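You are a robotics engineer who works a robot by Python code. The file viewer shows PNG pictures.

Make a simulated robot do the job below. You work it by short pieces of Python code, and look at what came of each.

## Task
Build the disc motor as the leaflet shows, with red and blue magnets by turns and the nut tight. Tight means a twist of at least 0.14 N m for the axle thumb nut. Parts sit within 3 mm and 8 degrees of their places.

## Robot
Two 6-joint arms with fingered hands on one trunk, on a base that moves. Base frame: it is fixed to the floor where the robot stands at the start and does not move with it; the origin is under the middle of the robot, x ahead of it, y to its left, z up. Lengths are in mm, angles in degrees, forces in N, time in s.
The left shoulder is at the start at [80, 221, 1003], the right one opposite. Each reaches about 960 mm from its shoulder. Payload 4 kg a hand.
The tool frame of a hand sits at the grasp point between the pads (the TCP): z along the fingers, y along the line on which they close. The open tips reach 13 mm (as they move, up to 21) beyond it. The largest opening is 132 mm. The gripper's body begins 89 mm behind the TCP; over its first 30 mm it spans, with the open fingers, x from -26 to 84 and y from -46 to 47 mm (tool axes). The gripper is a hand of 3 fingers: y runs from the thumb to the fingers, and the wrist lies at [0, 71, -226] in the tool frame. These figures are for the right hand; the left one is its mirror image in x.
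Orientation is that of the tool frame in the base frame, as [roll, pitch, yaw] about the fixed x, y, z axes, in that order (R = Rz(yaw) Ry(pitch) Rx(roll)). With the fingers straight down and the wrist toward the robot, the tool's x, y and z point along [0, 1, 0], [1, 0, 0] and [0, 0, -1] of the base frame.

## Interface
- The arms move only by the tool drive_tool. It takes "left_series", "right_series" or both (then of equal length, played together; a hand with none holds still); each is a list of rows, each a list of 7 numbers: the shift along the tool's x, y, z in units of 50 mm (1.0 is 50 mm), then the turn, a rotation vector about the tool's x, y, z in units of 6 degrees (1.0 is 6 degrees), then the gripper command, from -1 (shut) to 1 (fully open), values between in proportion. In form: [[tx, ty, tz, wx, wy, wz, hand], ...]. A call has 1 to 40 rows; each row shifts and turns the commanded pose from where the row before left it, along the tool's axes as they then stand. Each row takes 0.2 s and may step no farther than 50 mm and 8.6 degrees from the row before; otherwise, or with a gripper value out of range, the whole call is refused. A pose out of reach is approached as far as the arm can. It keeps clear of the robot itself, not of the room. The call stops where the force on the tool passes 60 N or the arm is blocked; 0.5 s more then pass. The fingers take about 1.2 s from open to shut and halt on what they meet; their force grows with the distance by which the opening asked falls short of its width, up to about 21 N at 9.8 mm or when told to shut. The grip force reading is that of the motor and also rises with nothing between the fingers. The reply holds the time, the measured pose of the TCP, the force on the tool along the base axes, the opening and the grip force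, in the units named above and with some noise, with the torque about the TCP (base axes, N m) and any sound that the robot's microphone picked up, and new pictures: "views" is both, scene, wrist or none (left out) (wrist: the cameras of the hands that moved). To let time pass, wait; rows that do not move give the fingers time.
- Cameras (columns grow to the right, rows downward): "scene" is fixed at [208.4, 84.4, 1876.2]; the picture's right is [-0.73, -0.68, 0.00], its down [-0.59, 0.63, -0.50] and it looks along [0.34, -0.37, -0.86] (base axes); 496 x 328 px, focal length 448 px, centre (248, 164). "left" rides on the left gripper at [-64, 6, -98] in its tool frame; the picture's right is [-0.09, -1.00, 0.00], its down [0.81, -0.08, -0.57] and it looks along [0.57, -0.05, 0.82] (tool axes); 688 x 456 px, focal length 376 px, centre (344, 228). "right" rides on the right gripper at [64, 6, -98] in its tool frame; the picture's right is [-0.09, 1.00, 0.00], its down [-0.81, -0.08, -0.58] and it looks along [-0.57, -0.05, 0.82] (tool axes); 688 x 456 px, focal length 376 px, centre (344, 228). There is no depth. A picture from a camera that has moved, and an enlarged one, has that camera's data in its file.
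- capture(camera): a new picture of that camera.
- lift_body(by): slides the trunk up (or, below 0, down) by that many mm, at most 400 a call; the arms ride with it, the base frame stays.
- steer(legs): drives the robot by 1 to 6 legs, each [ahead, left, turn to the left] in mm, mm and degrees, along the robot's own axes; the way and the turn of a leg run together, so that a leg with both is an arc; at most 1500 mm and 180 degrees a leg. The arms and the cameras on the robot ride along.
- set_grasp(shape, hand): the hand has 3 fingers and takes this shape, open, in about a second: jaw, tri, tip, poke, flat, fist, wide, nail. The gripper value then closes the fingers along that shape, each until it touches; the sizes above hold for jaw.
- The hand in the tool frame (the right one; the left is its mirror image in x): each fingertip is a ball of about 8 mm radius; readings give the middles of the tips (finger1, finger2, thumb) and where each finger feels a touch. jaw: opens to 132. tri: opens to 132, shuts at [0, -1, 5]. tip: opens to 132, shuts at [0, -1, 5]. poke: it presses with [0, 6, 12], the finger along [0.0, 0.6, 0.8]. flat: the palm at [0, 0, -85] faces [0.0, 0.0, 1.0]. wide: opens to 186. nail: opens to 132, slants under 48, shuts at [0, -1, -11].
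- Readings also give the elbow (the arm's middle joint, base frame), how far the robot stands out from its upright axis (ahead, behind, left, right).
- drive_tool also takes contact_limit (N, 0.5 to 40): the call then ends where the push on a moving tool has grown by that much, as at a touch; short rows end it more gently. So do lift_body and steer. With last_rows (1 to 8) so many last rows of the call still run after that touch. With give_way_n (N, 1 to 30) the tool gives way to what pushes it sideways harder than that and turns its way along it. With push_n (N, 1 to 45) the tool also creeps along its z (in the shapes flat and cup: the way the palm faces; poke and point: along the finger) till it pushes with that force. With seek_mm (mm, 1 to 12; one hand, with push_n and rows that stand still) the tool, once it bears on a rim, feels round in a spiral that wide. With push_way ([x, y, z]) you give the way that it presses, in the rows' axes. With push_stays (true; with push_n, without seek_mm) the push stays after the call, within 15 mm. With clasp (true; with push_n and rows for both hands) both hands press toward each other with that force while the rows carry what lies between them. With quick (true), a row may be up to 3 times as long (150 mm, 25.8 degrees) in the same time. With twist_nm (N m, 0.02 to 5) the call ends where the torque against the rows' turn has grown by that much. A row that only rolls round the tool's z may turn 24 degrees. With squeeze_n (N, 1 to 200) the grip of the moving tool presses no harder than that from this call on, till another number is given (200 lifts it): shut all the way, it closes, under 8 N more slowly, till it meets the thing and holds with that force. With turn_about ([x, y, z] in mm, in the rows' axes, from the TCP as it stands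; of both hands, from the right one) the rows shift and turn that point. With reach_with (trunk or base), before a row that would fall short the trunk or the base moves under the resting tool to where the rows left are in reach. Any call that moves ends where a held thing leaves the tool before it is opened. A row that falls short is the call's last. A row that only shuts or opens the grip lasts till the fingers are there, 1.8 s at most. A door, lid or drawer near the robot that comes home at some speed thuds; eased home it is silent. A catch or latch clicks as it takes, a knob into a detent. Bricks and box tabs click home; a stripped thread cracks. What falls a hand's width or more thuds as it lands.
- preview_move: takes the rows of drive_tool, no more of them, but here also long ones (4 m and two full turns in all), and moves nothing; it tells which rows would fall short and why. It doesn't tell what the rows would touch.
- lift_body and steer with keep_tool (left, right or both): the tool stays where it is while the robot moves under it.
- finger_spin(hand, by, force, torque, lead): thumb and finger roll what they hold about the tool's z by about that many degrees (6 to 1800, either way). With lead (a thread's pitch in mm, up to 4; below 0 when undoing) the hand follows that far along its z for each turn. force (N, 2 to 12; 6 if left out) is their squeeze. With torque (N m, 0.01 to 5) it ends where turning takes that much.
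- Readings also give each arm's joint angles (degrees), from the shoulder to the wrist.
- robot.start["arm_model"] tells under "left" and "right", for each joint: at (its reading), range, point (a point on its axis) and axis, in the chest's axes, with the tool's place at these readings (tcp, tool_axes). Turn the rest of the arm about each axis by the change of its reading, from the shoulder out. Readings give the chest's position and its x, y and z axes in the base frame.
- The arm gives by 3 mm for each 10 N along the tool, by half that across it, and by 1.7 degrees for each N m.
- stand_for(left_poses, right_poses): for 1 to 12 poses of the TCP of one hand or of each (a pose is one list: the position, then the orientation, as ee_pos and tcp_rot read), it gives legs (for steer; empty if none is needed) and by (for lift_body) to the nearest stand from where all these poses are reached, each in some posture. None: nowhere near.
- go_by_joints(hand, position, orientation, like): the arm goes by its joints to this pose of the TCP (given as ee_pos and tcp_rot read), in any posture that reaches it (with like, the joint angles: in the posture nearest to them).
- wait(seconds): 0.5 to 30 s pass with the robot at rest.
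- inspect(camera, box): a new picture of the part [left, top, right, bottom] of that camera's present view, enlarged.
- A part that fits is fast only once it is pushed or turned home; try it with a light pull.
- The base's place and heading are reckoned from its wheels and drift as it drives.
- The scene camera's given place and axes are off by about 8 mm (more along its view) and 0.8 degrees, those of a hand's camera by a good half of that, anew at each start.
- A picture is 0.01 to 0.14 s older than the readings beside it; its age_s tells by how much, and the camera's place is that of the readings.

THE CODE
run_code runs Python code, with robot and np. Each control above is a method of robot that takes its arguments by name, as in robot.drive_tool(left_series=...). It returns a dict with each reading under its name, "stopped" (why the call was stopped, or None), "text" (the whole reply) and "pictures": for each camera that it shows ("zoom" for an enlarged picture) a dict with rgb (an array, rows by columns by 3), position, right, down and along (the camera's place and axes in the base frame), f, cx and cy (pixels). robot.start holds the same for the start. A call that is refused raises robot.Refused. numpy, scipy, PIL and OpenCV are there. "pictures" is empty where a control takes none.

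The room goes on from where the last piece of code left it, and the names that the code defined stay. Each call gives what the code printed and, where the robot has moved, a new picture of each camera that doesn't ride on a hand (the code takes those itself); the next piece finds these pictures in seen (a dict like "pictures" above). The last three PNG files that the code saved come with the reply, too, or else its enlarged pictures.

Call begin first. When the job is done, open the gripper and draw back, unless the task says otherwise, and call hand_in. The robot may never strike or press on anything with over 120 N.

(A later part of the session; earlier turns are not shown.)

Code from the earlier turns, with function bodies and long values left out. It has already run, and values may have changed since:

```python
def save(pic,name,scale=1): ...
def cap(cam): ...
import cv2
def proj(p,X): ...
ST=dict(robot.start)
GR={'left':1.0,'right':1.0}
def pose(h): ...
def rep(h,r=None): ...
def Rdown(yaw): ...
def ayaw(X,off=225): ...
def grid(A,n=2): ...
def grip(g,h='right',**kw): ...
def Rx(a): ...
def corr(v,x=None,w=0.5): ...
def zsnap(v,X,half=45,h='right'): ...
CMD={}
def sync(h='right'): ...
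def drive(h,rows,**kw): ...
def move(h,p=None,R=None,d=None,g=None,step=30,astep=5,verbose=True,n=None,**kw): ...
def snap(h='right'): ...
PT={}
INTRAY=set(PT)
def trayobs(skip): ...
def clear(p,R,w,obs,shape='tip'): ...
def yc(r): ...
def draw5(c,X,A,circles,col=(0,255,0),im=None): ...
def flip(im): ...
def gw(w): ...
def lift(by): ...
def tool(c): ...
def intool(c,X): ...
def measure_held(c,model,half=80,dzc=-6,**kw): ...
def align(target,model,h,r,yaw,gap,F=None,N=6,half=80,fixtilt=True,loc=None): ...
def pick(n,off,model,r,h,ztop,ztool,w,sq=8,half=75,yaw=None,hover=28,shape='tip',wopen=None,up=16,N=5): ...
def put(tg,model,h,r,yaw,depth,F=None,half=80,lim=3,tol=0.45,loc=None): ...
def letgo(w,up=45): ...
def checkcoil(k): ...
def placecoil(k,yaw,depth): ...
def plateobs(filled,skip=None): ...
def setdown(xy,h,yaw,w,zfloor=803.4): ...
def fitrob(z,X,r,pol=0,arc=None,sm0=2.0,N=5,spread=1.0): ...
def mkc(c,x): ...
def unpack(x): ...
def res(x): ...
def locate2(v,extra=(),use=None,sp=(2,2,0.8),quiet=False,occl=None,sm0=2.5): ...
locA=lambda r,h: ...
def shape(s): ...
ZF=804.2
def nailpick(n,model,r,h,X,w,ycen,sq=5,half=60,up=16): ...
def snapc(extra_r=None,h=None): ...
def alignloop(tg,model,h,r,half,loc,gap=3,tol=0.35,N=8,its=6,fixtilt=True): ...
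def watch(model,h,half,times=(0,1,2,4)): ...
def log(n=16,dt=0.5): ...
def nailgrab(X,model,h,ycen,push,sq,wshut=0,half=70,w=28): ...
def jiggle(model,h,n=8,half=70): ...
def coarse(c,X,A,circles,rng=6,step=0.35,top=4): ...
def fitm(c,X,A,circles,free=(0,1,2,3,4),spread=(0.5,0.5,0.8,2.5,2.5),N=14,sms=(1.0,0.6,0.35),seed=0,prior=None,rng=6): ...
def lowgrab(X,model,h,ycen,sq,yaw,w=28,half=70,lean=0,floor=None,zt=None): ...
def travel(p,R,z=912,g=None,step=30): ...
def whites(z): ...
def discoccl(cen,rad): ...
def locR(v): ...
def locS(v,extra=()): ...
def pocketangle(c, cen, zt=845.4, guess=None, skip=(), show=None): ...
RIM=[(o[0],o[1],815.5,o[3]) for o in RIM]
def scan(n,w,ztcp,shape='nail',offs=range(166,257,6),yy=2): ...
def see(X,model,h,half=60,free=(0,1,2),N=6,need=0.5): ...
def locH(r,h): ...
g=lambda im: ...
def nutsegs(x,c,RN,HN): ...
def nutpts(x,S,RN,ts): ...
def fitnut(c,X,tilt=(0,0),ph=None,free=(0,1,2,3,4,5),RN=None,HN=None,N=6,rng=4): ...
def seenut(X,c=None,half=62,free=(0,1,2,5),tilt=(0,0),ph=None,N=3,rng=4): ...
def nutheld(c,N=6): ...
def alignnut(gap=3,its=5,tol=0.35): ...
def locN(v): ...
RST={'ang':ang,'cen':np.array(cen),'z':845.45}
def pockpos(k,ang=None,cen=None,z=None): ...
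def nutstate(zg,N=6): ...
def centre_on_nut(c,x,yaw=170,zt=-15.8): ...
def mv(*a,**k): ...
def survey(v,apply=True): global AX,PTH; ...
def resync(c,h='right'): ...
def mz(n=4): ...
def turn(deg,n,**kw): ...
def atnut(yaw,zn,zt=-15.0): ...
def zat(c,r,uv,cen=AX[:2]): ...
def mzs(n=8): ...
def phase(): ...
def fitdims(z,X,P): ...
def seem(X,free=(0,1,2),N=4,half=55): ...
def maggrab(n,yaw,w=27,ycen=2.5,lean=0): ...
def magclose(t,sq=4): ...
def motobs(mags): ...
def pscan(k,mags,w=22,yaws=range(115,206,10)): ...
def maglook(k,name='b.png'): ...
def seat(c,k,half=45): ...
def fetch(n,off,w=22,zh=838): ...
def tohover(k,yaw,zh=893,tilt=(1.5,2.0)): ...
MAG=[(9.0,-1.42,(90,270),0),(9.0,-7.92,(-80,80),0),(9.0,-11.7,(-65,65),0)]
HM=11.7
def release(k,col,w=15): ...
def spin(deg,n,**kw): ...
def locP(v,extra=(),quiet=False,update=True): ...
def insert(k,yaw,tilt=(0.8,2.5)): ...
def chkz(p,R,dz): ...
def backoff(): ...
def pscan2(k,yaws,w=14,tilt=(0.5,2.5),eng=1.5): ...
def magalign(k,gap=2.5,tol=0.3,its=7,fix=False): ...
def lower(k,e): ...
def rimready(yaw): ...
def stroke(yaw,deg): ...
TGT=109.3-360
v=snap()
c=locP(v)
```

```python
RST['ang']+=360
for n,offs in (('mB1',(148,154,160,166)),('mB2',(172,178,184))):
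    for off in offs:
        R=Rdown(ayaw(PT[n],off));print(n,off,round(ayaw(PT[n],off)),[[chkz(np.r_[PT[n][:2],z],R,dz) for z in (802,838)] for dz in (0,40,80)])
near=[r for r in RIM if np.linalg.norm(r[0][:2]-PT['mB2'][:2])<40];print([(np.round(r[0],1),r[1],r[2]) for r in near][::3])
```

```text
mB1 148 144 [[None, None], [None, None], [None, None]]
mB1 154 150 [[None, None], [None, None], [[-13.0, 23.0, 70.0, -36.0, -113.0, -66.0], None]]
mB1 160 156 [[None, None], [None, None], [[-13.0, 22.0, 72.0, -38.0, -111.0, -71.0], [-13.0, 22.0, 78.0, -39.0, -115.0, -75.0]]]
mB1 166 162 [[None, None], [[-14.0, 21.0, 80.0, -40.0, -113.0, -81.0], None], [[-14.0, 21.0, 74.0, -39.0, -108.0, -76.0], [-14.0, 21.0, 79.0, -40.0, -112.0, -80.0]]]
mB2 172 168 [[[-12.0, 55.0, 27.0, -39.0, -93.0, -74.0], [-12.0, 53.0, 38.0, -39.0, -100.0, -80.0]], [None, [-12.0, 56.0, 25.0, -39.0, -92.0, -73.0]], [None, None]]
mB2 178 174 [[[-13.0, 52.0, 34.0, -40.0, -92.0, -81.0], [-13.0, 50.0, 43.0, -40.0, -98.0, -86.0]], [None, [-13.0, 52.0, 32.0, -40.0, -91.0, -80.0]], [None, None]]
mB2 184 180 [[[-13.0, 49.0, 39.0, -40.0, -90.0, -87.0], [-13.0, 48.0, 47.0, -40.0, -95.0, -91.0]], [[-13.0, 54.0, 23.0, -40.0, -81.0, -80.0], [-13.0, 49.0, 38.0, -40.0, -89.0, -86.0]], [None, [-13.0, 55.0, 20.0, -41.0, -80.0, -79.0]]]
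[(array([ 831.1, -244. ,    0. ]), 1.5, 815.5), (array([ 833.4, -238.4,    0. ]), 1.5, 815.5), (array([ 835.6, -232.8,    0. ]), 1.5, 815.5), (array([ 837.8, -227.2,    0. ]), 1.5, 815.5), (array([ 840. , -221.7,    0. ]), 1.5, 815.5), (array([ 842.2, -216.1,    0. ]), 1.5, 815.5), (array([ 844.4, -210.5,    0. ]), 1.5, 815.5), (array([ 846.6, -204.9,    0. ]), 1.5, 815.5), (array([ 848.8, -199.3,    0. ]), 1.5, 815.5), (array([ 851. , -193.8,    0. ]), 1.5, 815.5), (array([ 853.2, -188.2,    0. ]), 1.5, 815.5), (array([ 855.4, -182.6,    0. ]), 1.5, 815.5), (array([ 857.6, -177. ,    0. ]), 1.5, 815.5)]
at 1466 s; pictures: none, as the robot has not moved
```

```python
for off in (148,152,156,160):
    R=Rdown(ayaw(PT['mB1'],off));print(off,[[chkz(np.r_[PT['mB1'][:2],z],R,dz) for z in (802,838,870)] for dz in (140,180)])
def obs2(n):
    o=[x for x in trayobs(n) if not x[3].startswith('peg')]
    for k in ('peg1','peg2','peg3'): o+=[(PT[k],6.3,809.6,k),(PT[k],2.5,813.7,k+'pin')]
    return [x for x in o if np.linalg.norm(x[0][:2]-PT[n][:2])<90]
def search(n,offs,ws=(16,19,22)):
    ob=obs2(n);me=[(PT[n],9,816,'self')];out=[]
    for off in offs:
        R=Rdown(ayaw(PT[n],off));best=(-99,)
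        for w in ws:
            for xo in (-3,-2,-1,0,1,2,3):
                for yo in (-2,0,1,2.5,4,5.5,7):
                    p=np.r_[PT[n][:2],802.2]-R@[xo,yo,0];a=clear(p,R,w,ob,'nail');b=clear(p,R,w,me,'nail')
                    s=min(a[0],b[0]+1)
                    if s>best[0]: best=(s,w,xo,yo,a,b[0])
        print(n,off,best)
search('mB2',range(170,195,4));search('mB1',(154,160,166,172,178,232,238,244))
```

```text
148 [[[-12.0, 26.0, 55.0, -32.0, -107.0, -54.0], [-12.0, 25.0, 64.0, -33.0, -113.0, -58.0], None], [[-12.0, 30.0, 43.0, -31.0, -99.0, -49.0], [-12.0, 27.0, 54.0, -32.0, -106.0, -54.0], [-12.0, 25.0, 62.0, -33.0, -111.0, -57.0]]]
152 [[[-13.0, 25.0, 57.0, -33.0, -105.0, -57.0], [-13.0, 24.0, 65.0, -34.0, -111.0, -61.0], None], [[-13.0, 29.0, 45.0, -32.0, -98.0, -53.0], [-13.0, 26.0, 56.0, -33.0, -104.0, -57.0], [-13.0, 24.0, 63.0, -34.0, -110.0, -61.0]]]
156 [[[-13.0, 25.0, 58.0, -34.0, -104.0, -61.0], [-13.0, 23.0, 66.0, -36.0, -109.0, -65.0], [-13.0, 23.0, 72.0, -37.0, -114.0, -68.0]], [[-13.0, 28.0, 46.0, -34.0, -96.0, -56.0], [-13.0, 25.0, 57.0, -34.0, -103.0, -60.0], [-13.0, 24.0, 64.0, -35.0, -108.0, -64.0]]]
160 [[[-13.0, 24.0, 59.0, -36.0, -102.0, -64.0], [-13.0, 23.0, 67.0, -37.0, -107.0, -68.0], [-13.0, 22.0, 73.0, -38.0, -112.0, -72.0]], [[-13.0, 26.0, 48.0, -35.0, -95.0, -59.0], [-13.0, 24.0, 58.0, -36.0, -101.0, -64.0], [-13.0, 23.0, 66.0, -36.0, -106.0, -68.0]]]
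mB2 170 (0.6, 22, -3, 0, (0.6, 'rim'), -0.2)
mB2 174 (1.7, 22, -3, 1, (1.7, 'rim'), 0.7)
mB2 178 (1.7, 22, -3, 1, (2.9, 'rim'), 0.7)
mB2 182 (1.3, 22, -3, 1, (1.3, 'rim'), 0.7)
mB2 186 (0.3, 19, -3, 1, (0.3, 'rim'), -0.7)
mB2 190 (-0.7, 19, -3, 0, (-0.7, 'rim'), -1.7)
mB2 194 (-1.6, 16, -3, 1, (-1.6, 'rim'), -2.2)
mB1 154 (3.0, 22, 0, 2.5, (6.6, 'peg1'), 2.0)
mB1 160 (3.0, 22, 0, 2.5, (4.7, 'peg1'), 2.0)
mB1 166 (2.9, 22, 0, 2.5, (2.9, 'peg1'), 2.0)
mB1 172 (2.0, 22, 1, 2.5, (2.0, 'peg1'), 1.6)
mB1 178 (1.7, 22, 3, 1, (2.4, 'peg1'), 0.7)
mB1 232 (1.4, 22, -3, 2.5, (1.4, 'peg1'), 0.5)
mB1 238 (1.8, 22, 0, 4, (1.8, 'peg1'), 1.1)
mB1 244 (1.5, 22, 2, 2.5, (1.5, 'peg1'), 1.0)
at 1466 s; pictures: none, as the robot has not moved
```

```python
sync('right');mv(np.r_[CMD['right'][0][:2],915],step=15)
shape('nail');GR['right']=1.0;grip(gw(22))
mv(np.r_[600,-380,905],Rdown(178),step=30)
mv(np.r_[740,-230,900],Rdown(176),step=30)
n='mB2';yaw=ayaw(PT[n],177);R=Rdown(yaw);p=np.r_[PT[n][:2],838]-R@[-3,1.5,0]
travel(p,R,z=890,g=gw(22))
c,X,t,im=seem(np.r_[PT[n][:2],ZF+HM],(0,1))
z=zsnap(c,X,90);im=z['rgb'].copy()
for r in RIM:
    if np.linalg.norm(r[0][:2]-X[:2])<45:
        u=proj(z,np.r_[r[0][:2],815.5]);cv2.circle(im,(int(u[0]),int(u[1])),2,(255,0,255),-1)
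save(grid([flip(c['rgb']),flip(draw5(z,X,np.eye(3),MAG,im=im))]),'a.png')
```

```text
off the command by [-3.2  2.2  2.1]
  off the command by [-3.69  5.54  4.9 ]
  off the command by [-2.99  2.84  2.4 ]
right pos [ 822.7 -202.7  840.4] rot [179.8   0.1 173.5] F [ 0.5 -0.3  1. ] M [ 0.01  0.02 -0.02] w 24.0 gf 0.1 stop None t 1477.9
seen [ 827.99 -204.21  815.9 ] [(-0.06, 30), (-0.06, 25), (-0.0, 21)] in tool [-5.57 -1.38 25.29]
at 1478 s; pictures: scene, a.png
```

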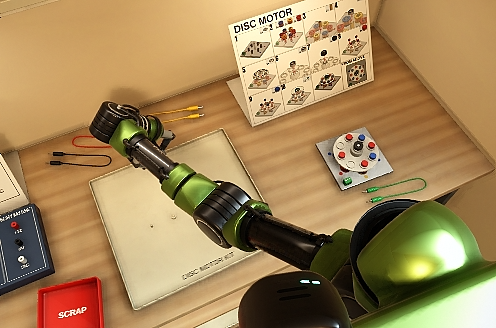

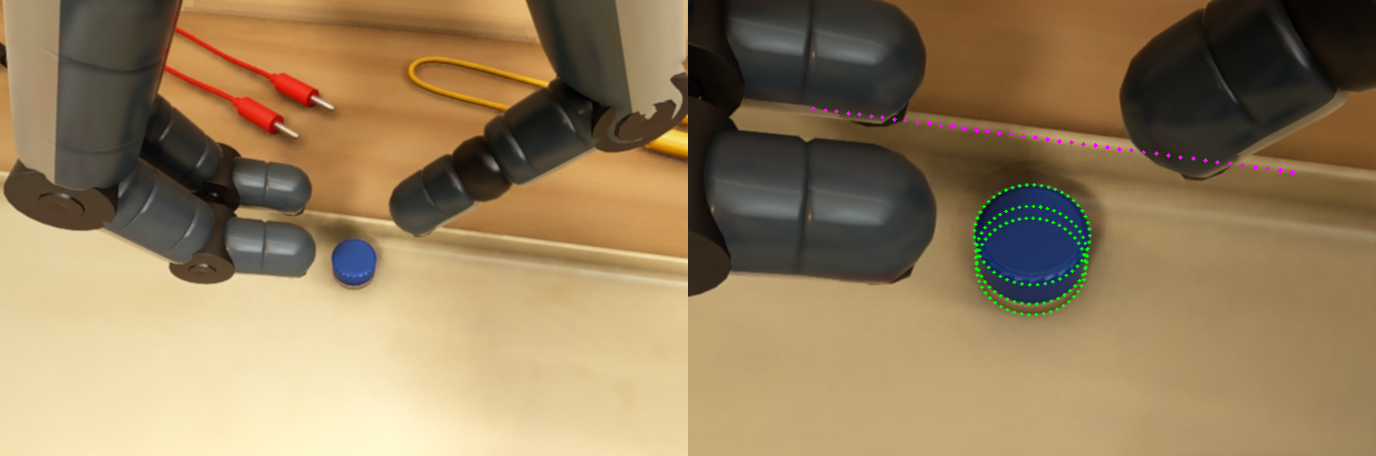

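```python
def maggrab(n,yaw,w=27,ycen=2.5,lean=0,xcen=0):
    R=Rdown(yaw)@Rx(lean);X=np.r_[PT[n][:2],ZF+HM]
    c,X,t,im=seem(X,(0,1));resync(c);pt,Rt=tool(c)
    d=X-[0,0,HM]-(pt+R@[xcen,ycen,-2])
    mv(CMD['right'][0]+d+[0,0,HM+3],R,g=gw(w),step=10)
    for it in range(3):
        c,X,t,im=seem(X,(0,1));pt,Rt=tool(c);d=X-[0,0,HM]-(pt+Rt@[xcen,ycen,-2])
        if np.linalg.norm(d[:2])>3.5: save(grid([flip(c['rgb']),im]),'a.png');raise Exception('unsure')
        mv(d=np.r_[d[:2]*0.8,0])
        if np.linalg.norm(d[:2])<1: break
    r=move('right',d=[0,0,d[2]+2.5],step=3,contact_limit=2,verbose=False)
    if r['stopped']: print(r.get('right_touch'));save(flip(cap('right')['rgb']),'a.png');raise Exception('early touch')
    r=move('right',d=[0,0,-4.5],step=0.75,contact_limit=1.4);print(r.get('right_touch'))
    c,X,t,im=seem(X,N=2)
    return c,X,t,im
c,X,t,im=maggrab('mB2',yaw,w=22,ycen=1.8,xcen=-2.6)
save(grid([flip(c['rgb']),im]),'a.png')
```

```text
seen [ 828.03 -204.21  815.9 ] [(-0.06, 30), (-0.05, 26), (0.0, 21)] in tool [-5.6  -1.38 25.34]
seen [ 829.13 -204.11  815.9 ] [(0.02, 28), (-0.01, 22), (0.02, 16)] in tool [-3.15  1.92  1.58]
right pos [ 826.3 -206.3  802.6] rot [179.9   0.1 172.9] F [-1.5  0.4  2.4] M [-0.05  0.01 -0.02] w 22.8 gf 0.1 stop stopped in row 6 (right hand): the force on the tool changed by as much as was asked; the commanded pose now lies on the row's line, as far along as the tool got t 1484.5
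[None, None, [0.6, -18.8, -1.8]]
seen [ 828.68 -203.9   816.37] [(0.0, 29), (-0.01, 18), (0.16, 9)] in tool [ -1.92   2.55 -12.98]
at 1485 s; pictures: scene, a.png
```

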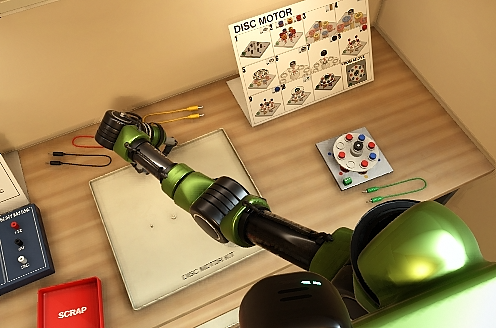

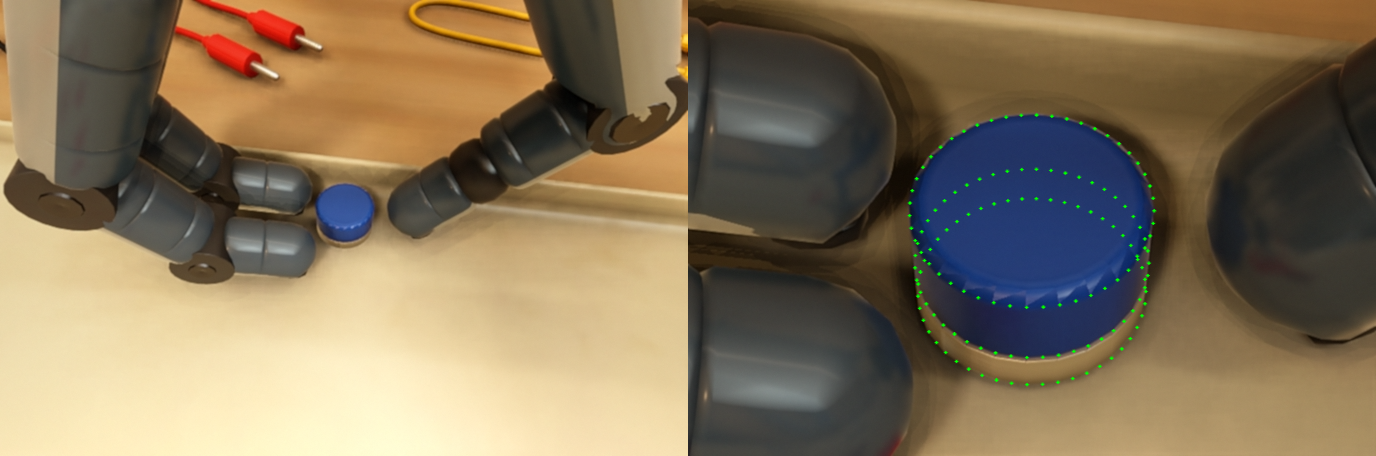

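```python
c=magclose(t);INTRAY.discard('mB2')
```

```text
right pos [ 826.2 -206.1  801.3] rot [179.8   0.1 172.8] F [1.1 0.1 0.7] M [ 0.02 -0.02 -0.02] w 9.7 gf 2.9 stop None t 1486.3
[[11.8, 10.9, -11.2], [-11.4, 13.7, -9.4], [0.2, -14.1, -11.5]] [[6.2, 6.6, -10.8], [-6.3, 9.3, -7.0], [-0.6, -6.9, -11.7]]
right pos [ 826.3 -207.4  818.7] rot [179.8   0.1 172.8] F [ 0.5  0.4 -0.6] M [-0.05 -0.01  0.01] w 9.2 gf 3.6 stop None t 1487.6
[[5.9, 7.3, -11.0], [-7.5, 8.8, -7.8], [0.1, -6.7, -11.3]]
fit [(-0.01, 26), (-0.06, 13), (0.01, 14)] tilt [-1.35  5.75]
held at [ -1.82   3.37 -12.23] tilt in tool [2.03 5.69]
at 1488 s; pictures: scene, a.png
```

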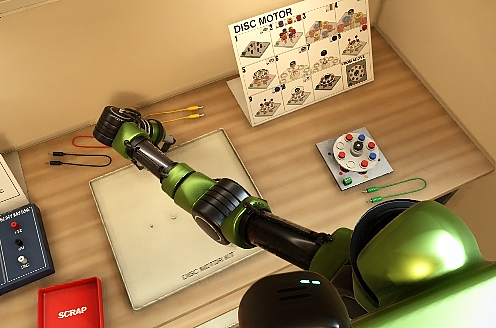

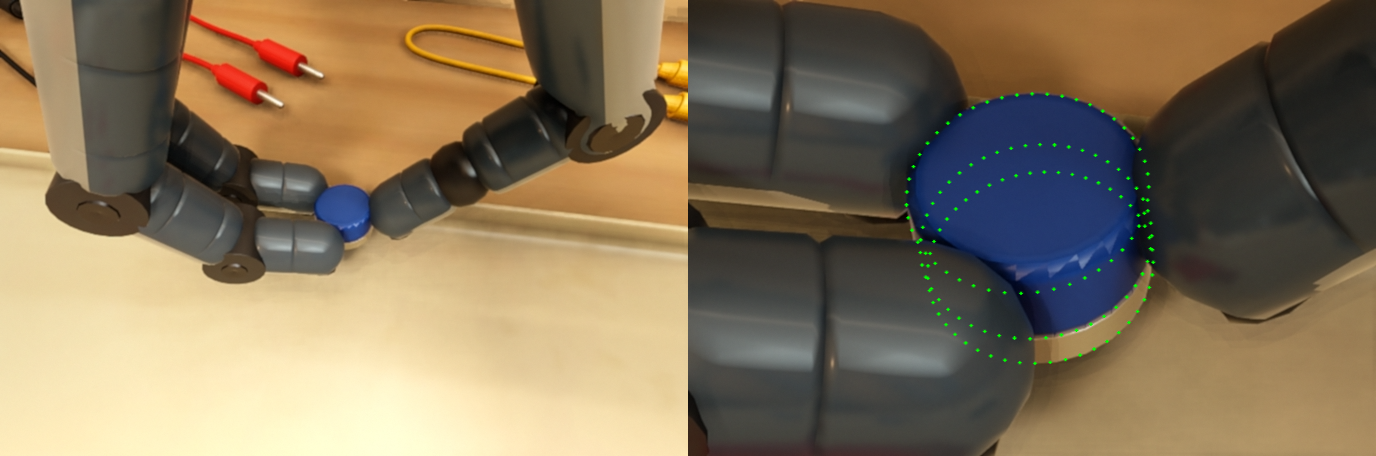

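```python
p0,R0=CMD['right'];mv(np.r_[775,-180,p0[2]],Rdown(185),step=10,astep=2.5)
c=corr(snap());resync(c);X,A,im=measure_held(c,MAG,half=55,dzc=-4,N=4);B=X-A[:,2]*HM
r=move('right',d=[0,0,-(B[2]-ZF)+2.5],step=3,contact_limit=2,verbose=False)
r=move('right',d=[0,0,-4.5],step=0.75,contact_limit=1.4)
r=drive('right',[[0,0,0,0,0,0,gw(22)]]*2)
mv(d=[0,0,18],step=5);PT['mB2']=np.r_[B[:2],816];INTRAY.add('mB2')
c,X,t,im=maggrab('mB2',185,w=22,ycen=2.5)
print(t)
if -14.5<t[2]<-12.4 and abs(t[0])<1.2:
    c=magclose(t);INTRAY.discard('mB2')
else: save(grid([flip(c['rgb']),im]),'a.png')
```

```text
fit [(-0.02, 20), (-0.0, 15), (0.02, 14)] tilt [1.58 3.49]
held at [ -1.55   3.29 -13.3 ] tilt in tool [-1.89  3.15]
right pos [ 774.6 -179.7  803.7] rot [-179.9    0.  -174.9] F [-0.5  0.2  1. ] M [ 0.02  0.05 -0.02] w 9.2 gf 4.1 stop stopped in row 6 (right hand): the force on the tool changed by as much as was asked; the commanded pose now lies on the row's line, as far along as the tool got t 1494.5
seen [ 776.41 -175.69  815.9 ] [(-0.09, 21), (-0.12, 14), (0.09, 12)] in tool [-1.39  2.83  4.66]
seen [ 777.94 -176.29  815.9 ] [(-0.08, 22), (-0.04, 24), (0.03, 12)] in tool [-0.64  2.23  1.49]
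right pos [ 778.1 -178.8  802.5] rot [-179.9    0.  -174.9] F [ 0.4 -0.6  1.4] M [ 0.02 -0.02  0.02] w 22.3 gf 0.1 stop stopped in row 5 (right hand): the force on the tool changed by as much as was asked; the commanded pose now lies on the row's line, as far along as the tool got t 1502.1
None
seen [ 777.   -175.92  815.24] [(-0.01, 28), (-0.01, 23), (0.18, 9)] in tool [  0.13   2.94 -12.7 ]
[  0.13   2.94 -12.7 ]
right pos [ 778.  -179.   802.3] rot [-179.9    0.  -174.9] F [ 0.3 -0.5 -0.1] M [ 0.   -0.03 -0.03] w 10.7 gf 3.9 stop None t 1503.9
[[12.7, 13.0, -11.0], [-10.8, 12.8, -10.9], [0.3, -14.1, -13.2]] [[6.7, 8.5, -9.2], [-6.7, 8.5, -8.8], [-0.1, -5.7, -12.4]]
right pos [ 777.6 -178.9  817.8] rot [-179.9    0.  -174.9] F [ 0.   0.6 -1.2] M [0.04 0.01 0.04] w 10.6 gf 4.4 stop None t 1505.1
[[7.0, 8.1, -7.7], [-7.1, 8.0, -8.1], [0.2, -5.9, -12.2]]
fit [(-0.03, 22), (-0.01, 20), (0.01, 15)] tilt [-0.82  3.85]
held at [  0.03   3.72 -12.95] tilt in tool [0.45 3.73]
at 1506 s; pictures: scene, a.png
```

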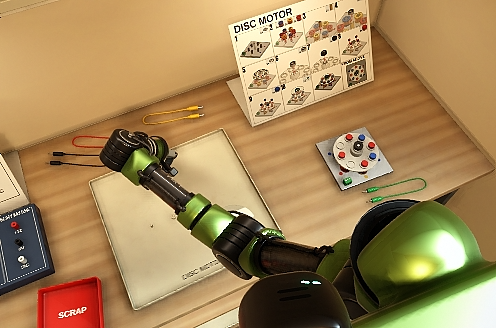

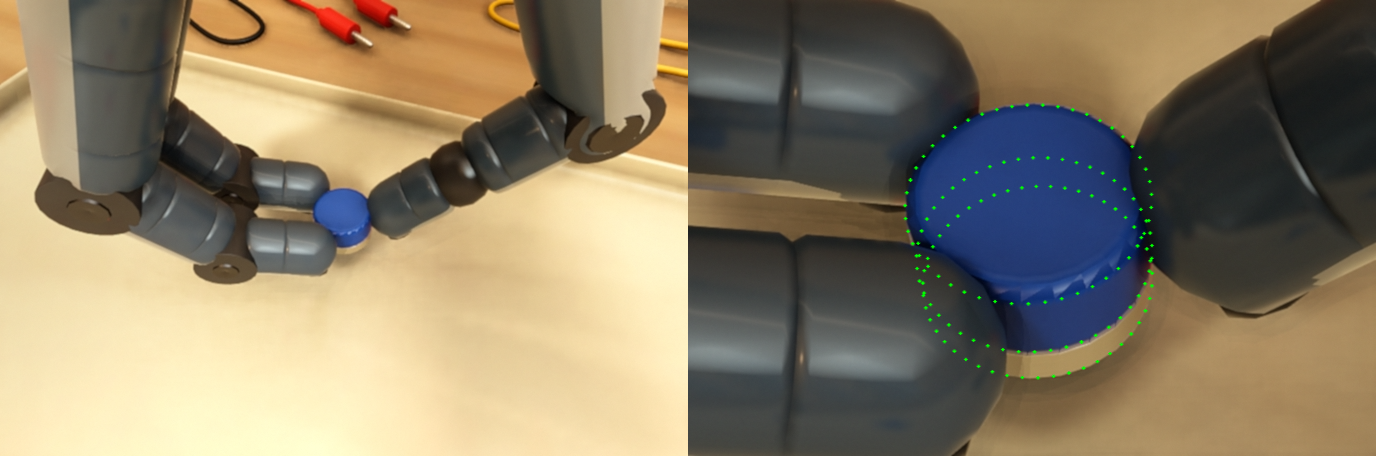

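```python
pscan2(6,range(137,152,2),tilt=(0.8,1.5));pscan2(0,range(153,168,2),tilt=(0.8,1.5))
backoff();v,c=tohover(6,144,tilt=(0.8,1.5))
c,e=magalign(6,gap=2.0,tol=0.45,its=6)
if np.linalg.norm(e[:2])<0.7: lower(6,e)
```

```text
k6 th 17: 137:-1.8nut 139:-0.4nut 141:1.0nut 143:2.4nut 145:2.2m5 147:1.7m5 149:1.1m5 151:0.6m5
k0 th 107: 153:0.5m1 155:1.0m1 157:1.5m1 159:2.1m1 161:2.7m1 163:2.7nut 165:1.3nut 167:-0.1nut
clear (2.4, 'm5') ([37.0, 21.0, 95.0, -39.0, -104.0, -116.0], 'elbow z', 955, 'depth', 380)
right pos [ 469.8 -573.   891.6] rot [178.6  -0.8 143.7] F [ 0.1 -0.2  0.4] M [0.01 0.   0.02] w 11.2 gf 4.3 stop None t 1514.9
fit [(-0.02, 22), (0.02, 16), (0.0, 15)] tilt [1.74 2.91]
held at [ -0.08   3.7  -13.04] tilt in tool [1.1  4.79]
located by pock2 pock3 pock4 pock5 pock6 pock7 dx [ 0.37 -0.67 -0.2  -0.   -0.01  0.  ] rotor 107.7 [0.24 0.16] res px 0.01
located by pock2 pock3 pock4 pock6 pock7 dx [ 0.38 -0.67 -0.19 -0.   -0.01  0.  ] rotor 107.69 [0.24 0.16] res px 0.02
fit [(-0.0, 21), (0.01, 18), (-0.0, 16)] tilt [1.72 2.83]
held at [ -0.1    3.67 -13.03] tilt in tool [1.06 4.72]
bottom - pocket [-3.14  1.16 47.61]
located by pock2 pock3 pock4 pock7 dx [ 0.25 -0.72  0.06 -0.03 -0.02  0.  ] rotor 107.7 [0.25 0.16] res px 0.03
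fit [(0.0, 22), (0.0, 20), (0.0, 15)] tilt [1.41 1.13]
held at [ -0.03   3.35 -13.03] tilt in tool [0.3  3.11]
bottom - pocket [-0.29 -1.29 13.85]
located by pock2 pock3 pock7 dx [ 0.43 -0.64 -0.39 -0.02 -0.01  0.  ] rotor 107.73 [0.24 0.16] res px 0.02
fit [(-0.0, 22), (-0.01, 20), (0.01, 16)] tilt [1.55 1.69]
held at [ -0.03   3.39 -12.99] tilt in tool [0.62 3.65]
bottom - pocket [0.25 0.46 1.84]
located by pock2 pock3 pock7 dx [ 0.2  -0.24 -0.32 -0.01 -0.01  0.  ] rotor 107.68 [0.25 0.15] res px 0.01
fit [(-0.0, 22), (-0.01, 18), (0.0, 16)] tilt [1.44 1.55]
held at [ -0.01   3.37 -13.02] tilt in tool [0.55 3.52]
bottom - pocket [ 0.34 -0.33  2.43]
located by pock2 pock3 pock7 dx [ 0.1  -0.92  0.27 -0.05 -0.   -0.  ] rotor 107.64 [0.25 0.16] res px 0.06
fit [(-0.0, 22), (-0.02, 17), (0.01, 18)] tilt [1.32 1.35]
held at [  0.01   3.35 -13.06] tilt in tool [0.49 3.27]
bottom - pocket [-0.2  -0.26  1.69]
right pos [ 473.4 -572.8  842.9] rot [178.6  -0.8 143.7] F [0.  0.1 1. ] M [-0.04  0.   -0.02] w 10.4 gf 3.7 stop None t 1523.8
[[7.6, 7.8, -9.0], [-6.9, 8.0, -8.5], [-0.2, -6.5, -11.6]]
at 1524 s; pictures: scene, b.png, a.png
```

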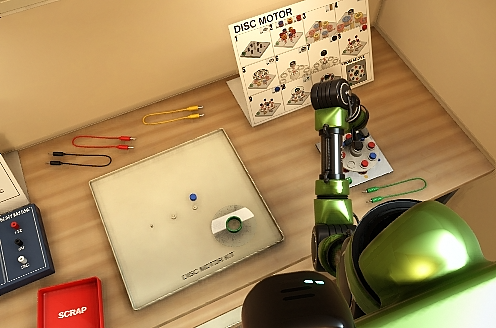

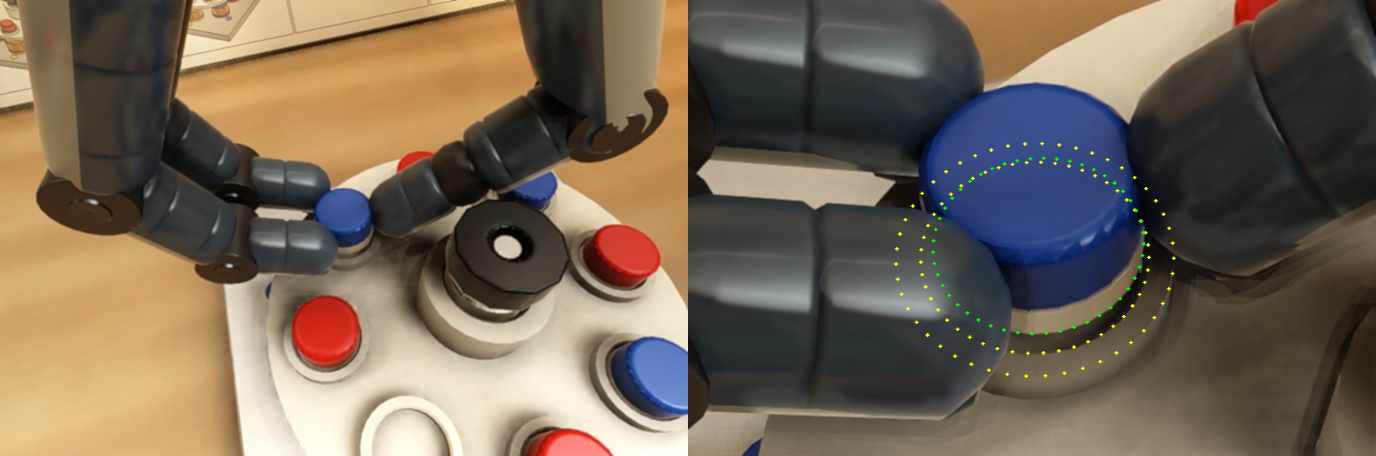

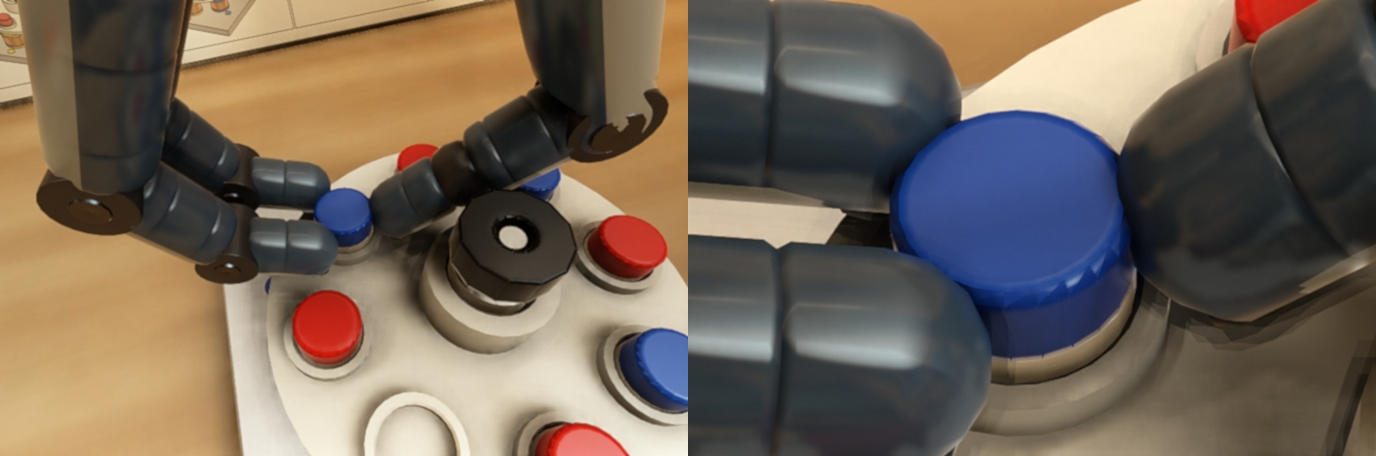

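```python
c=release(6,'B',w=15)
```

```text
right pos [ 473.2 -572.7  842.6] rot [178.6  -0.8 143.7] F [-0.2 -0.3 -0.1] M [-0.01  0.    0.01] w 14.3 gf 0.1 stop None t 1525.2
None
located by pock2 pock3 pock4 pock5 pock6 pock7 dx [ 0.58 -0.48  0.02 -0.02 -0.02  0.  ] rotor 108.72 [0.24 0.16] res px 0.03
magnet 6 [ 0.14 -0.42  0.  ] [(0.01, 30), (0.04, 22)]
at 1529 s; pictures: scene, b.png
```

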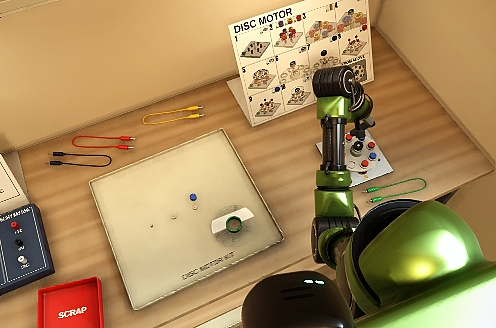

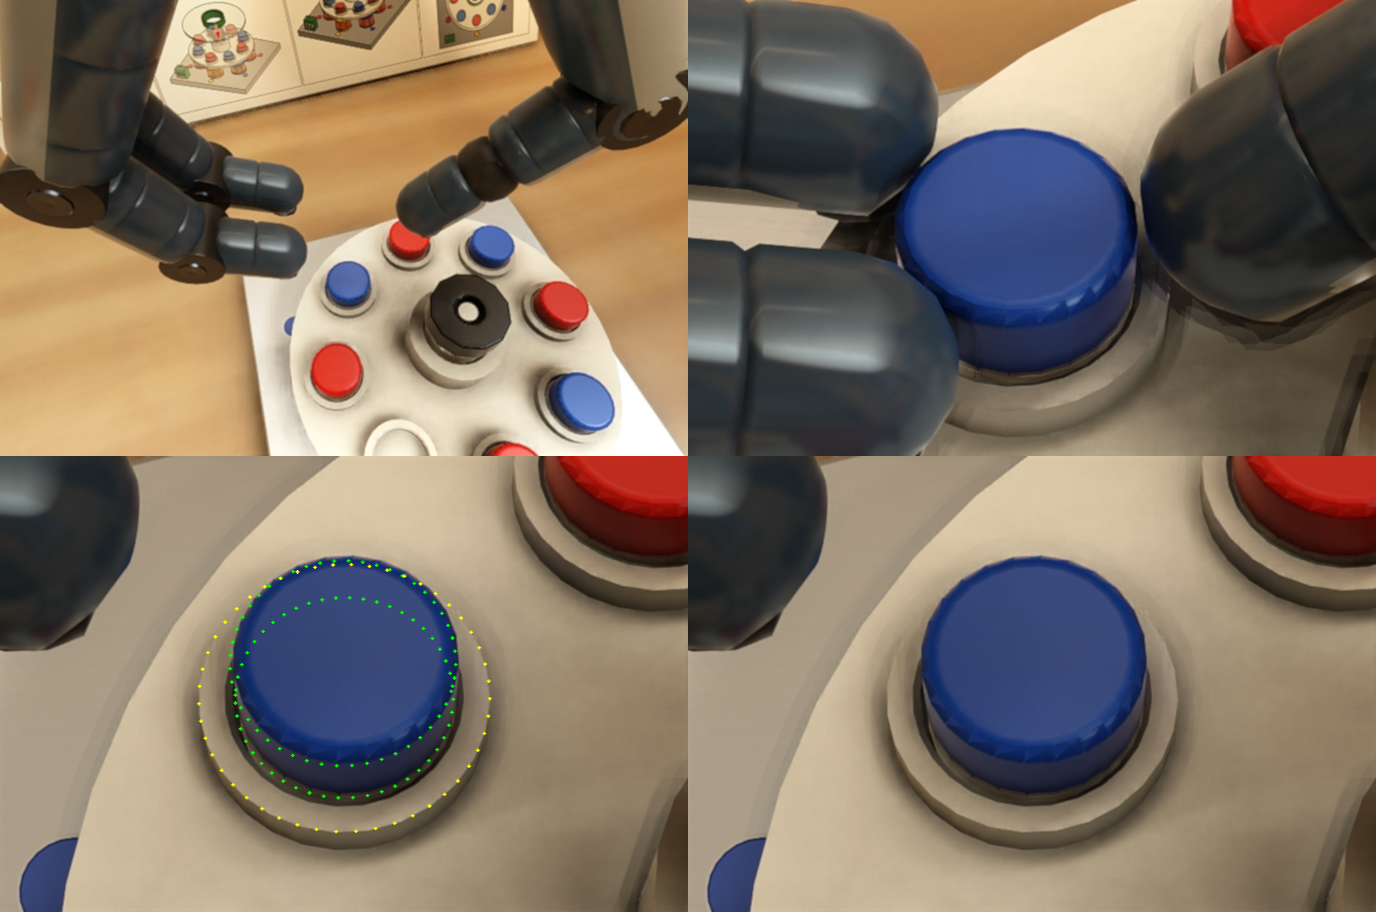

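```python
print([chkz(np.r_[pockpos(0)[:2],z],Rdown(162),140) for z in (842,900)],[chkz(np.r_[PT['mB1'][:2],z],Rdown(180),140) for z in (830,900)],[chkz(np.r_[PT['cover'][:2],z],Rdown(ayaw(PT['cover'],215)),140) for z in (810,900)])
resync(c);mv(np.r_[CMD['right'][0][:2],905],step=15)
mv(np.r_[520,-460,905],Rdown(175),step=30)
lift(140);rep('right')
mv(np.r_[560,-400,920],Rdown(182),step=30)
n='mB1';mv(np.r_[PT[n][:2],900],Rdown(182),step=30)
sync('right');mv(np.r_[PT[n][:2],850],Rdown(175),step=15)
yaw=ayaw(PT[n],160);R=Rdown(yaw);sync('right');mv(np.r_[PT[n][:2],838]-R@[0,2.5,0],R,g=gw(21),step=10,astep=3)
c,X,t,im=seem(np.r_[PT[n][:2],ZF+HM],(0,1));print(ST['right_joint angles'])
im2=draw5(c,np.r_[PT['peg1'][:2],809.6],np.eye(3),[(6.3,0)])
save(grid([flip(im2),im]),'a.png')
```

```text
[[40.0, 4.0, 93.0, -34.0, -76.0, -121.0], [40.0, 5.0, 102.0, -33.0, -84.0, -126.0]] [[-14.0, 18.0, 73.0, -40.0, -93.0, -88.0], [-14.0, 18.0, 85.0, -41.0, -102.0, -95.0]] [[-11.0, -9.0, 101.0, -37.0, -77.0, -111.0], [-11.0, -8.0, 115.0, -36.0, -89.0, -120.0]]
trunk [143.6, 71.6, 1431.3] None
right pos [ 518.7 -459.5 1044.7] rot [179.9  -0.1 175. ] F [0.7 0.2 0.8] M [0.   0.02 0.  ] w 27.6 gf 0.1 stop None t 1534.6
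seen [ 673.34 -197.15  815.9 ] [(-0.09, 19), (-0.04, 24), (-0.0, 14)] in tool [-0.94  3.09 22.72]
[-12.9, 22.1, 0.0, 68.7, -36.8, -107.7, -69.3]
at 1543 s; pictures: scene, a.png
```

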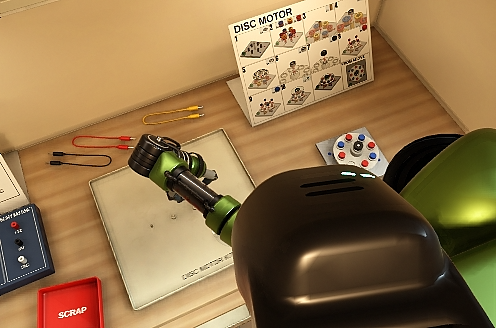

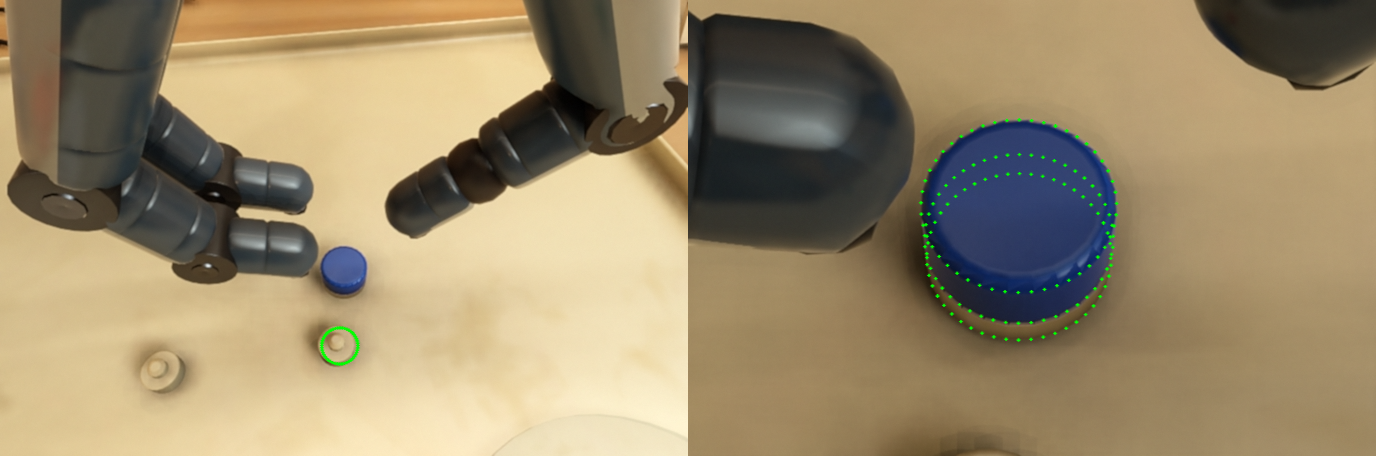

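```python
c,X,t,im=maggrab('mB1',yaw,w=21,ycen=2.5)
if -14.5<t[2]<-12.4 and abs(t[0])<1.3:
    c=magclose(t);INTRAY.discard('mB1')
else: save(grid([flip(c['rgb']),im]),'a.png')
```

```text
seen [ 673.27 -197.06  815.9 ] [(-0.09, 21), (-0.06, 25), (0.02, 15)] in tool [-0.77  3.04 22.78]
seen [ 672.32 -196.83  815.9 ] [(-0.2, 12), (-0.02, 24), (-0.02, 20)] in tool [0.91 2.25 0.17]
right pos [ 672.2 -199.3  802.1] rot [179.8   0.  155.2] F [-1.  -0.3  0. ] M [-0.01  0.02  0.  ] w 21.1 gf 0.0 stop stopped in row 6 (right hand): the force on the tool changed by as much as was asked; the commanded pose now lies on the row's line, as far along as the tool got t 1548.7
None
seen [ 673.17 -197.19  815.  ] [(0.0, 26), (0.03, 24), (-0.15, 10)] in tool [ -0.02   2.33 -12.72]
right pos [ 672.2 -199.3  802.1] rot [179.8   0.  155.2] F [0.3 0.7 0.3] M [-0.01  0.03  0.01] w 10.8 gf 3.5 stop None t 1550.3
[[12.9, 12.9, -11.6], [-11.8, 13.5, -11.3], [-0.3, -13.9, -12.3]] [[6.5, 7.9, -8.0], [-5.8, 7.4, -11.3], [-0.1, -7.3, -11.7]]
right pos [ 671.8 -199.5  819.1] rot [179.8   0.  155.2] F [ 0.1  0.4 -0.7] M [ 0.03 -0.01 -0.02] w 10.8 gf 2.7 stop None t 1551.5
[[6.7, 8.2, -9.7], [-5.8, 9.3, -9.9], [-0.6, -6.1, -12.3]]
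fit [(-0.01, 21), (-0.01, 19), (0.01, 17)] tilt [0.03 3.39]
held at [ -0.05   3.47 -13.02] tilt in tool [1.34 3.23]
at 1552 s; pictures: scene, a.png
```

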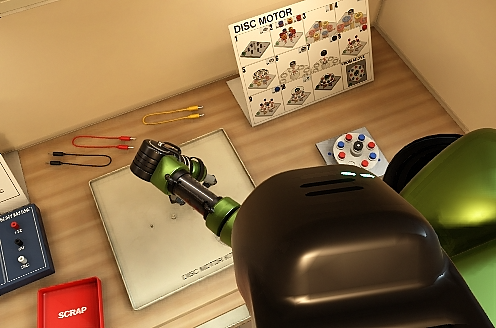

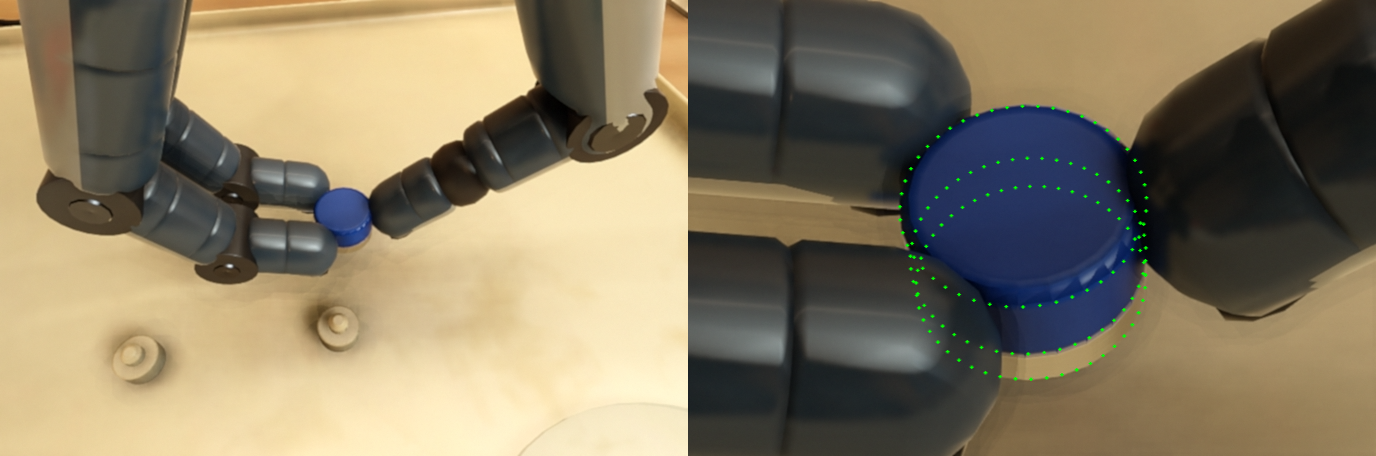

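```python
p0,R0=CMD['right'];mv(np.r_[p0[:2],845],Rdown(182),step=8,astep=3.5)
v,c=tohover(0,162.5,tilt=(0.8,1.5))
c,e=magalign(0,gap=2.0,tol=0.45,its=6)
if np.linalg.norm(e[:2])<0.7: lower(0,e)
```

```text
clear (2.5, 'm1') ([42.0, 5.0, 93.0, -32.0, -77.0, -123.0], 'elbow z', 1062, 'depth', 290)
right pos [ 417.6 -548.4  890.9] rot [178.7  -0.6 162.5] F [-0.3  0.1 -0.1] M [0.02 0.01 0.  ] w 10.2 gf 2.9 stop None t 1561.3
fit [(-0.02, 18), (-0.07, 16), (0.0, 15)] tilt [-3.    2.64]
held at [  0.31   3.21 -13.02] tilt in tool [4.23 2.88]
located by dot2 dot3 screw0 screw1 screw2 pock0 pock1 pock2 pock3 dx [-0.48  0.24  0.47  0.02  0.03  0.06] rotor 108.79 [-0.5   0.68] res px 0.1
located by dot2 dot3 screw0 screw1 screw2 pock0 pock1 pock2 pock3 dx [-0.48  0.2   0.48  0.02  0.03  0.06] rotor 108.78 [-0.5   0.68] res px 0.1
fit [(-0.0, 20), (-0.0, 14), (-0.0, 15)] tilt [-3.89  2.88]
held at [  0.44   3.2  -13.01] tilt in tool [5.18 2.85]
bottom - pocket [ 1.43 -1.53 47.44]
located by dot2 dot3 screw0 screw1 screw2 pock1 pock2 pock6 dx [-0.   -0.15  0.2  -0.02  0.03  0.07] rotor 108.81 [-0.45  0.62] res px 0.05
fit [(0.0, 23), (-0.01, 15), (-0.0, 15)] tilt [-3.43  3.63]
held at [  0.11   3.28 -12.47] tilt in tool [4.99 3.7 ]
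bottom - pocket [-0.65  0.06 12.99]
located by dot3 screw0 screw1 screw2 pock1 pock2 pock6 dx [-0.02  0.18  0.01 -0.01  0.05  0.11] rotor 108.81 [-0.46  0.64] res px 0.06
fit [(-0.01, 23), (-0.0, 14), (-0.0, 16)] tilt [-3.04  3.69]
held at [  0.21   3.33 -12.66] tilt in tool [4.62 3.89]
bottom - pocket [-0.14  0.01  2.15]
right pos [ 416.4 -545.6  842.9] rot [178.7  -0.6 162.6] F [-0.1 -0.4 -0.2] M [ 0.   -0.01 -0.05] w 10.2 gf 2.7 stop None t 1568.4
[[7.2, 8.6, -9.3], [-5.5, 8.2, -8.8], [0.8, -7.9, -11.7]]
at 1569 s; pictures: scene, b.png, a.png
```

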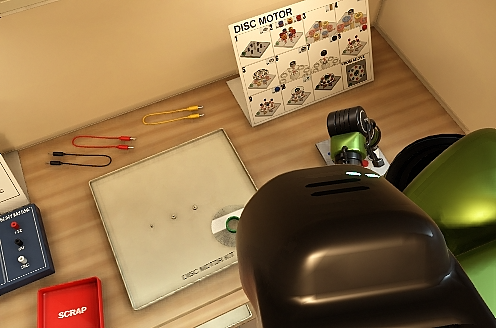

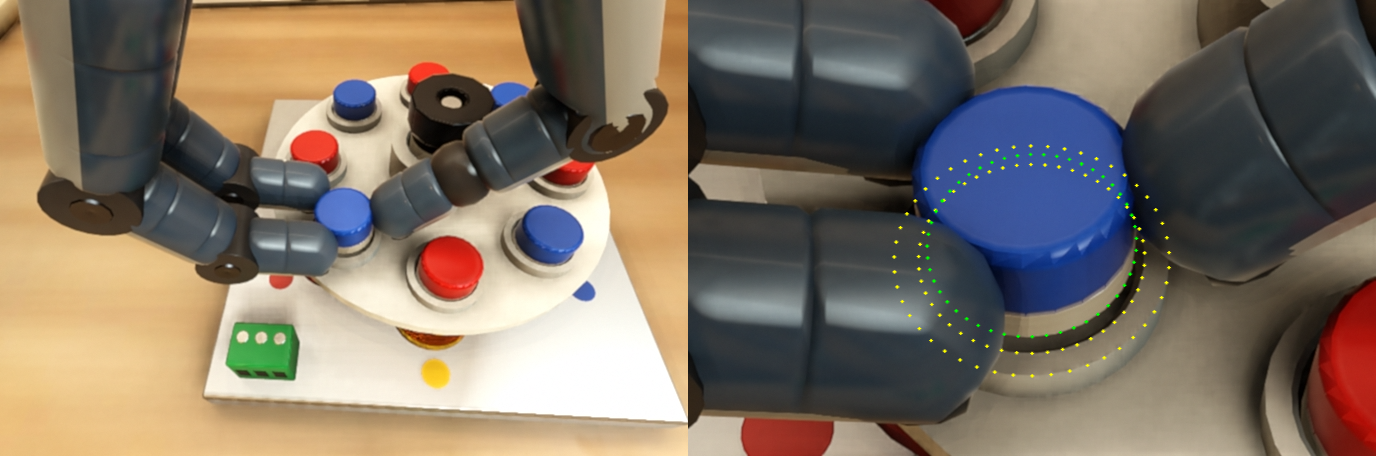

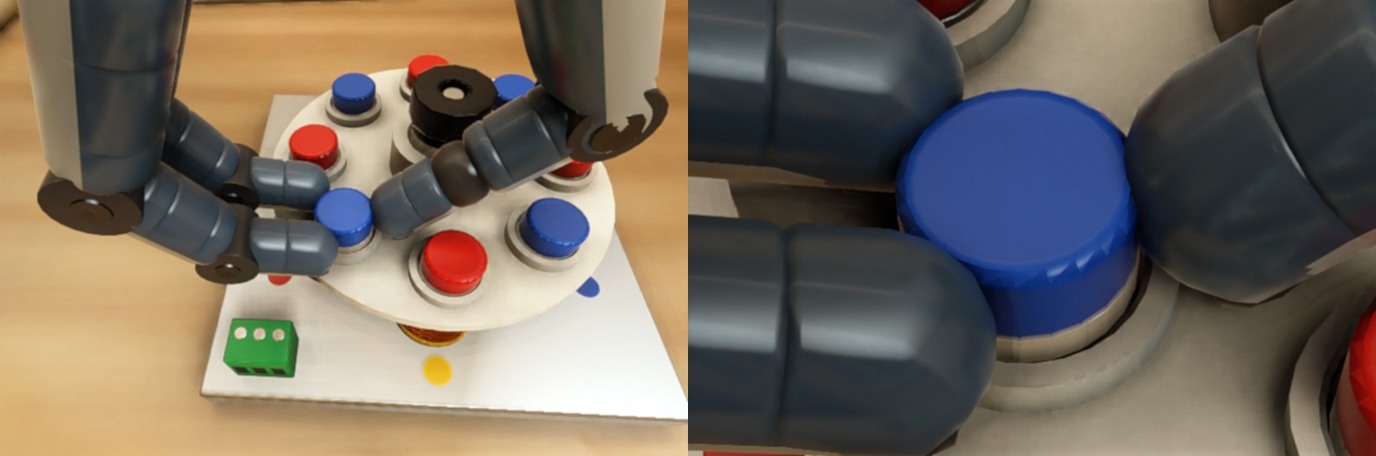

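```python
c=release(0,'B',w=14.5)
```

```text
right pos [ 416.3 -545.6  842.7] rot [178.7  -0.6 162.6] F [0.1 0.  0.4] M [-0.01  0.    0.01] w 13.3 gf 0.1 stop None t 1570.3
None
located by dot2 dot3 screw0 screw1 screw2 pock0 pock1 pock2 pock3 pock6 pock7 dx [-0.71  0.55  0.44 -0.02  0.03  0.09] rotor 109.18 [-0.47  0.7 ] res px 0.08
magnet 0 [0.13 0.2  0.  ] [(0.02, 30), (0.04, 22)]
at 1575 s; pictures: scene, b.png
```

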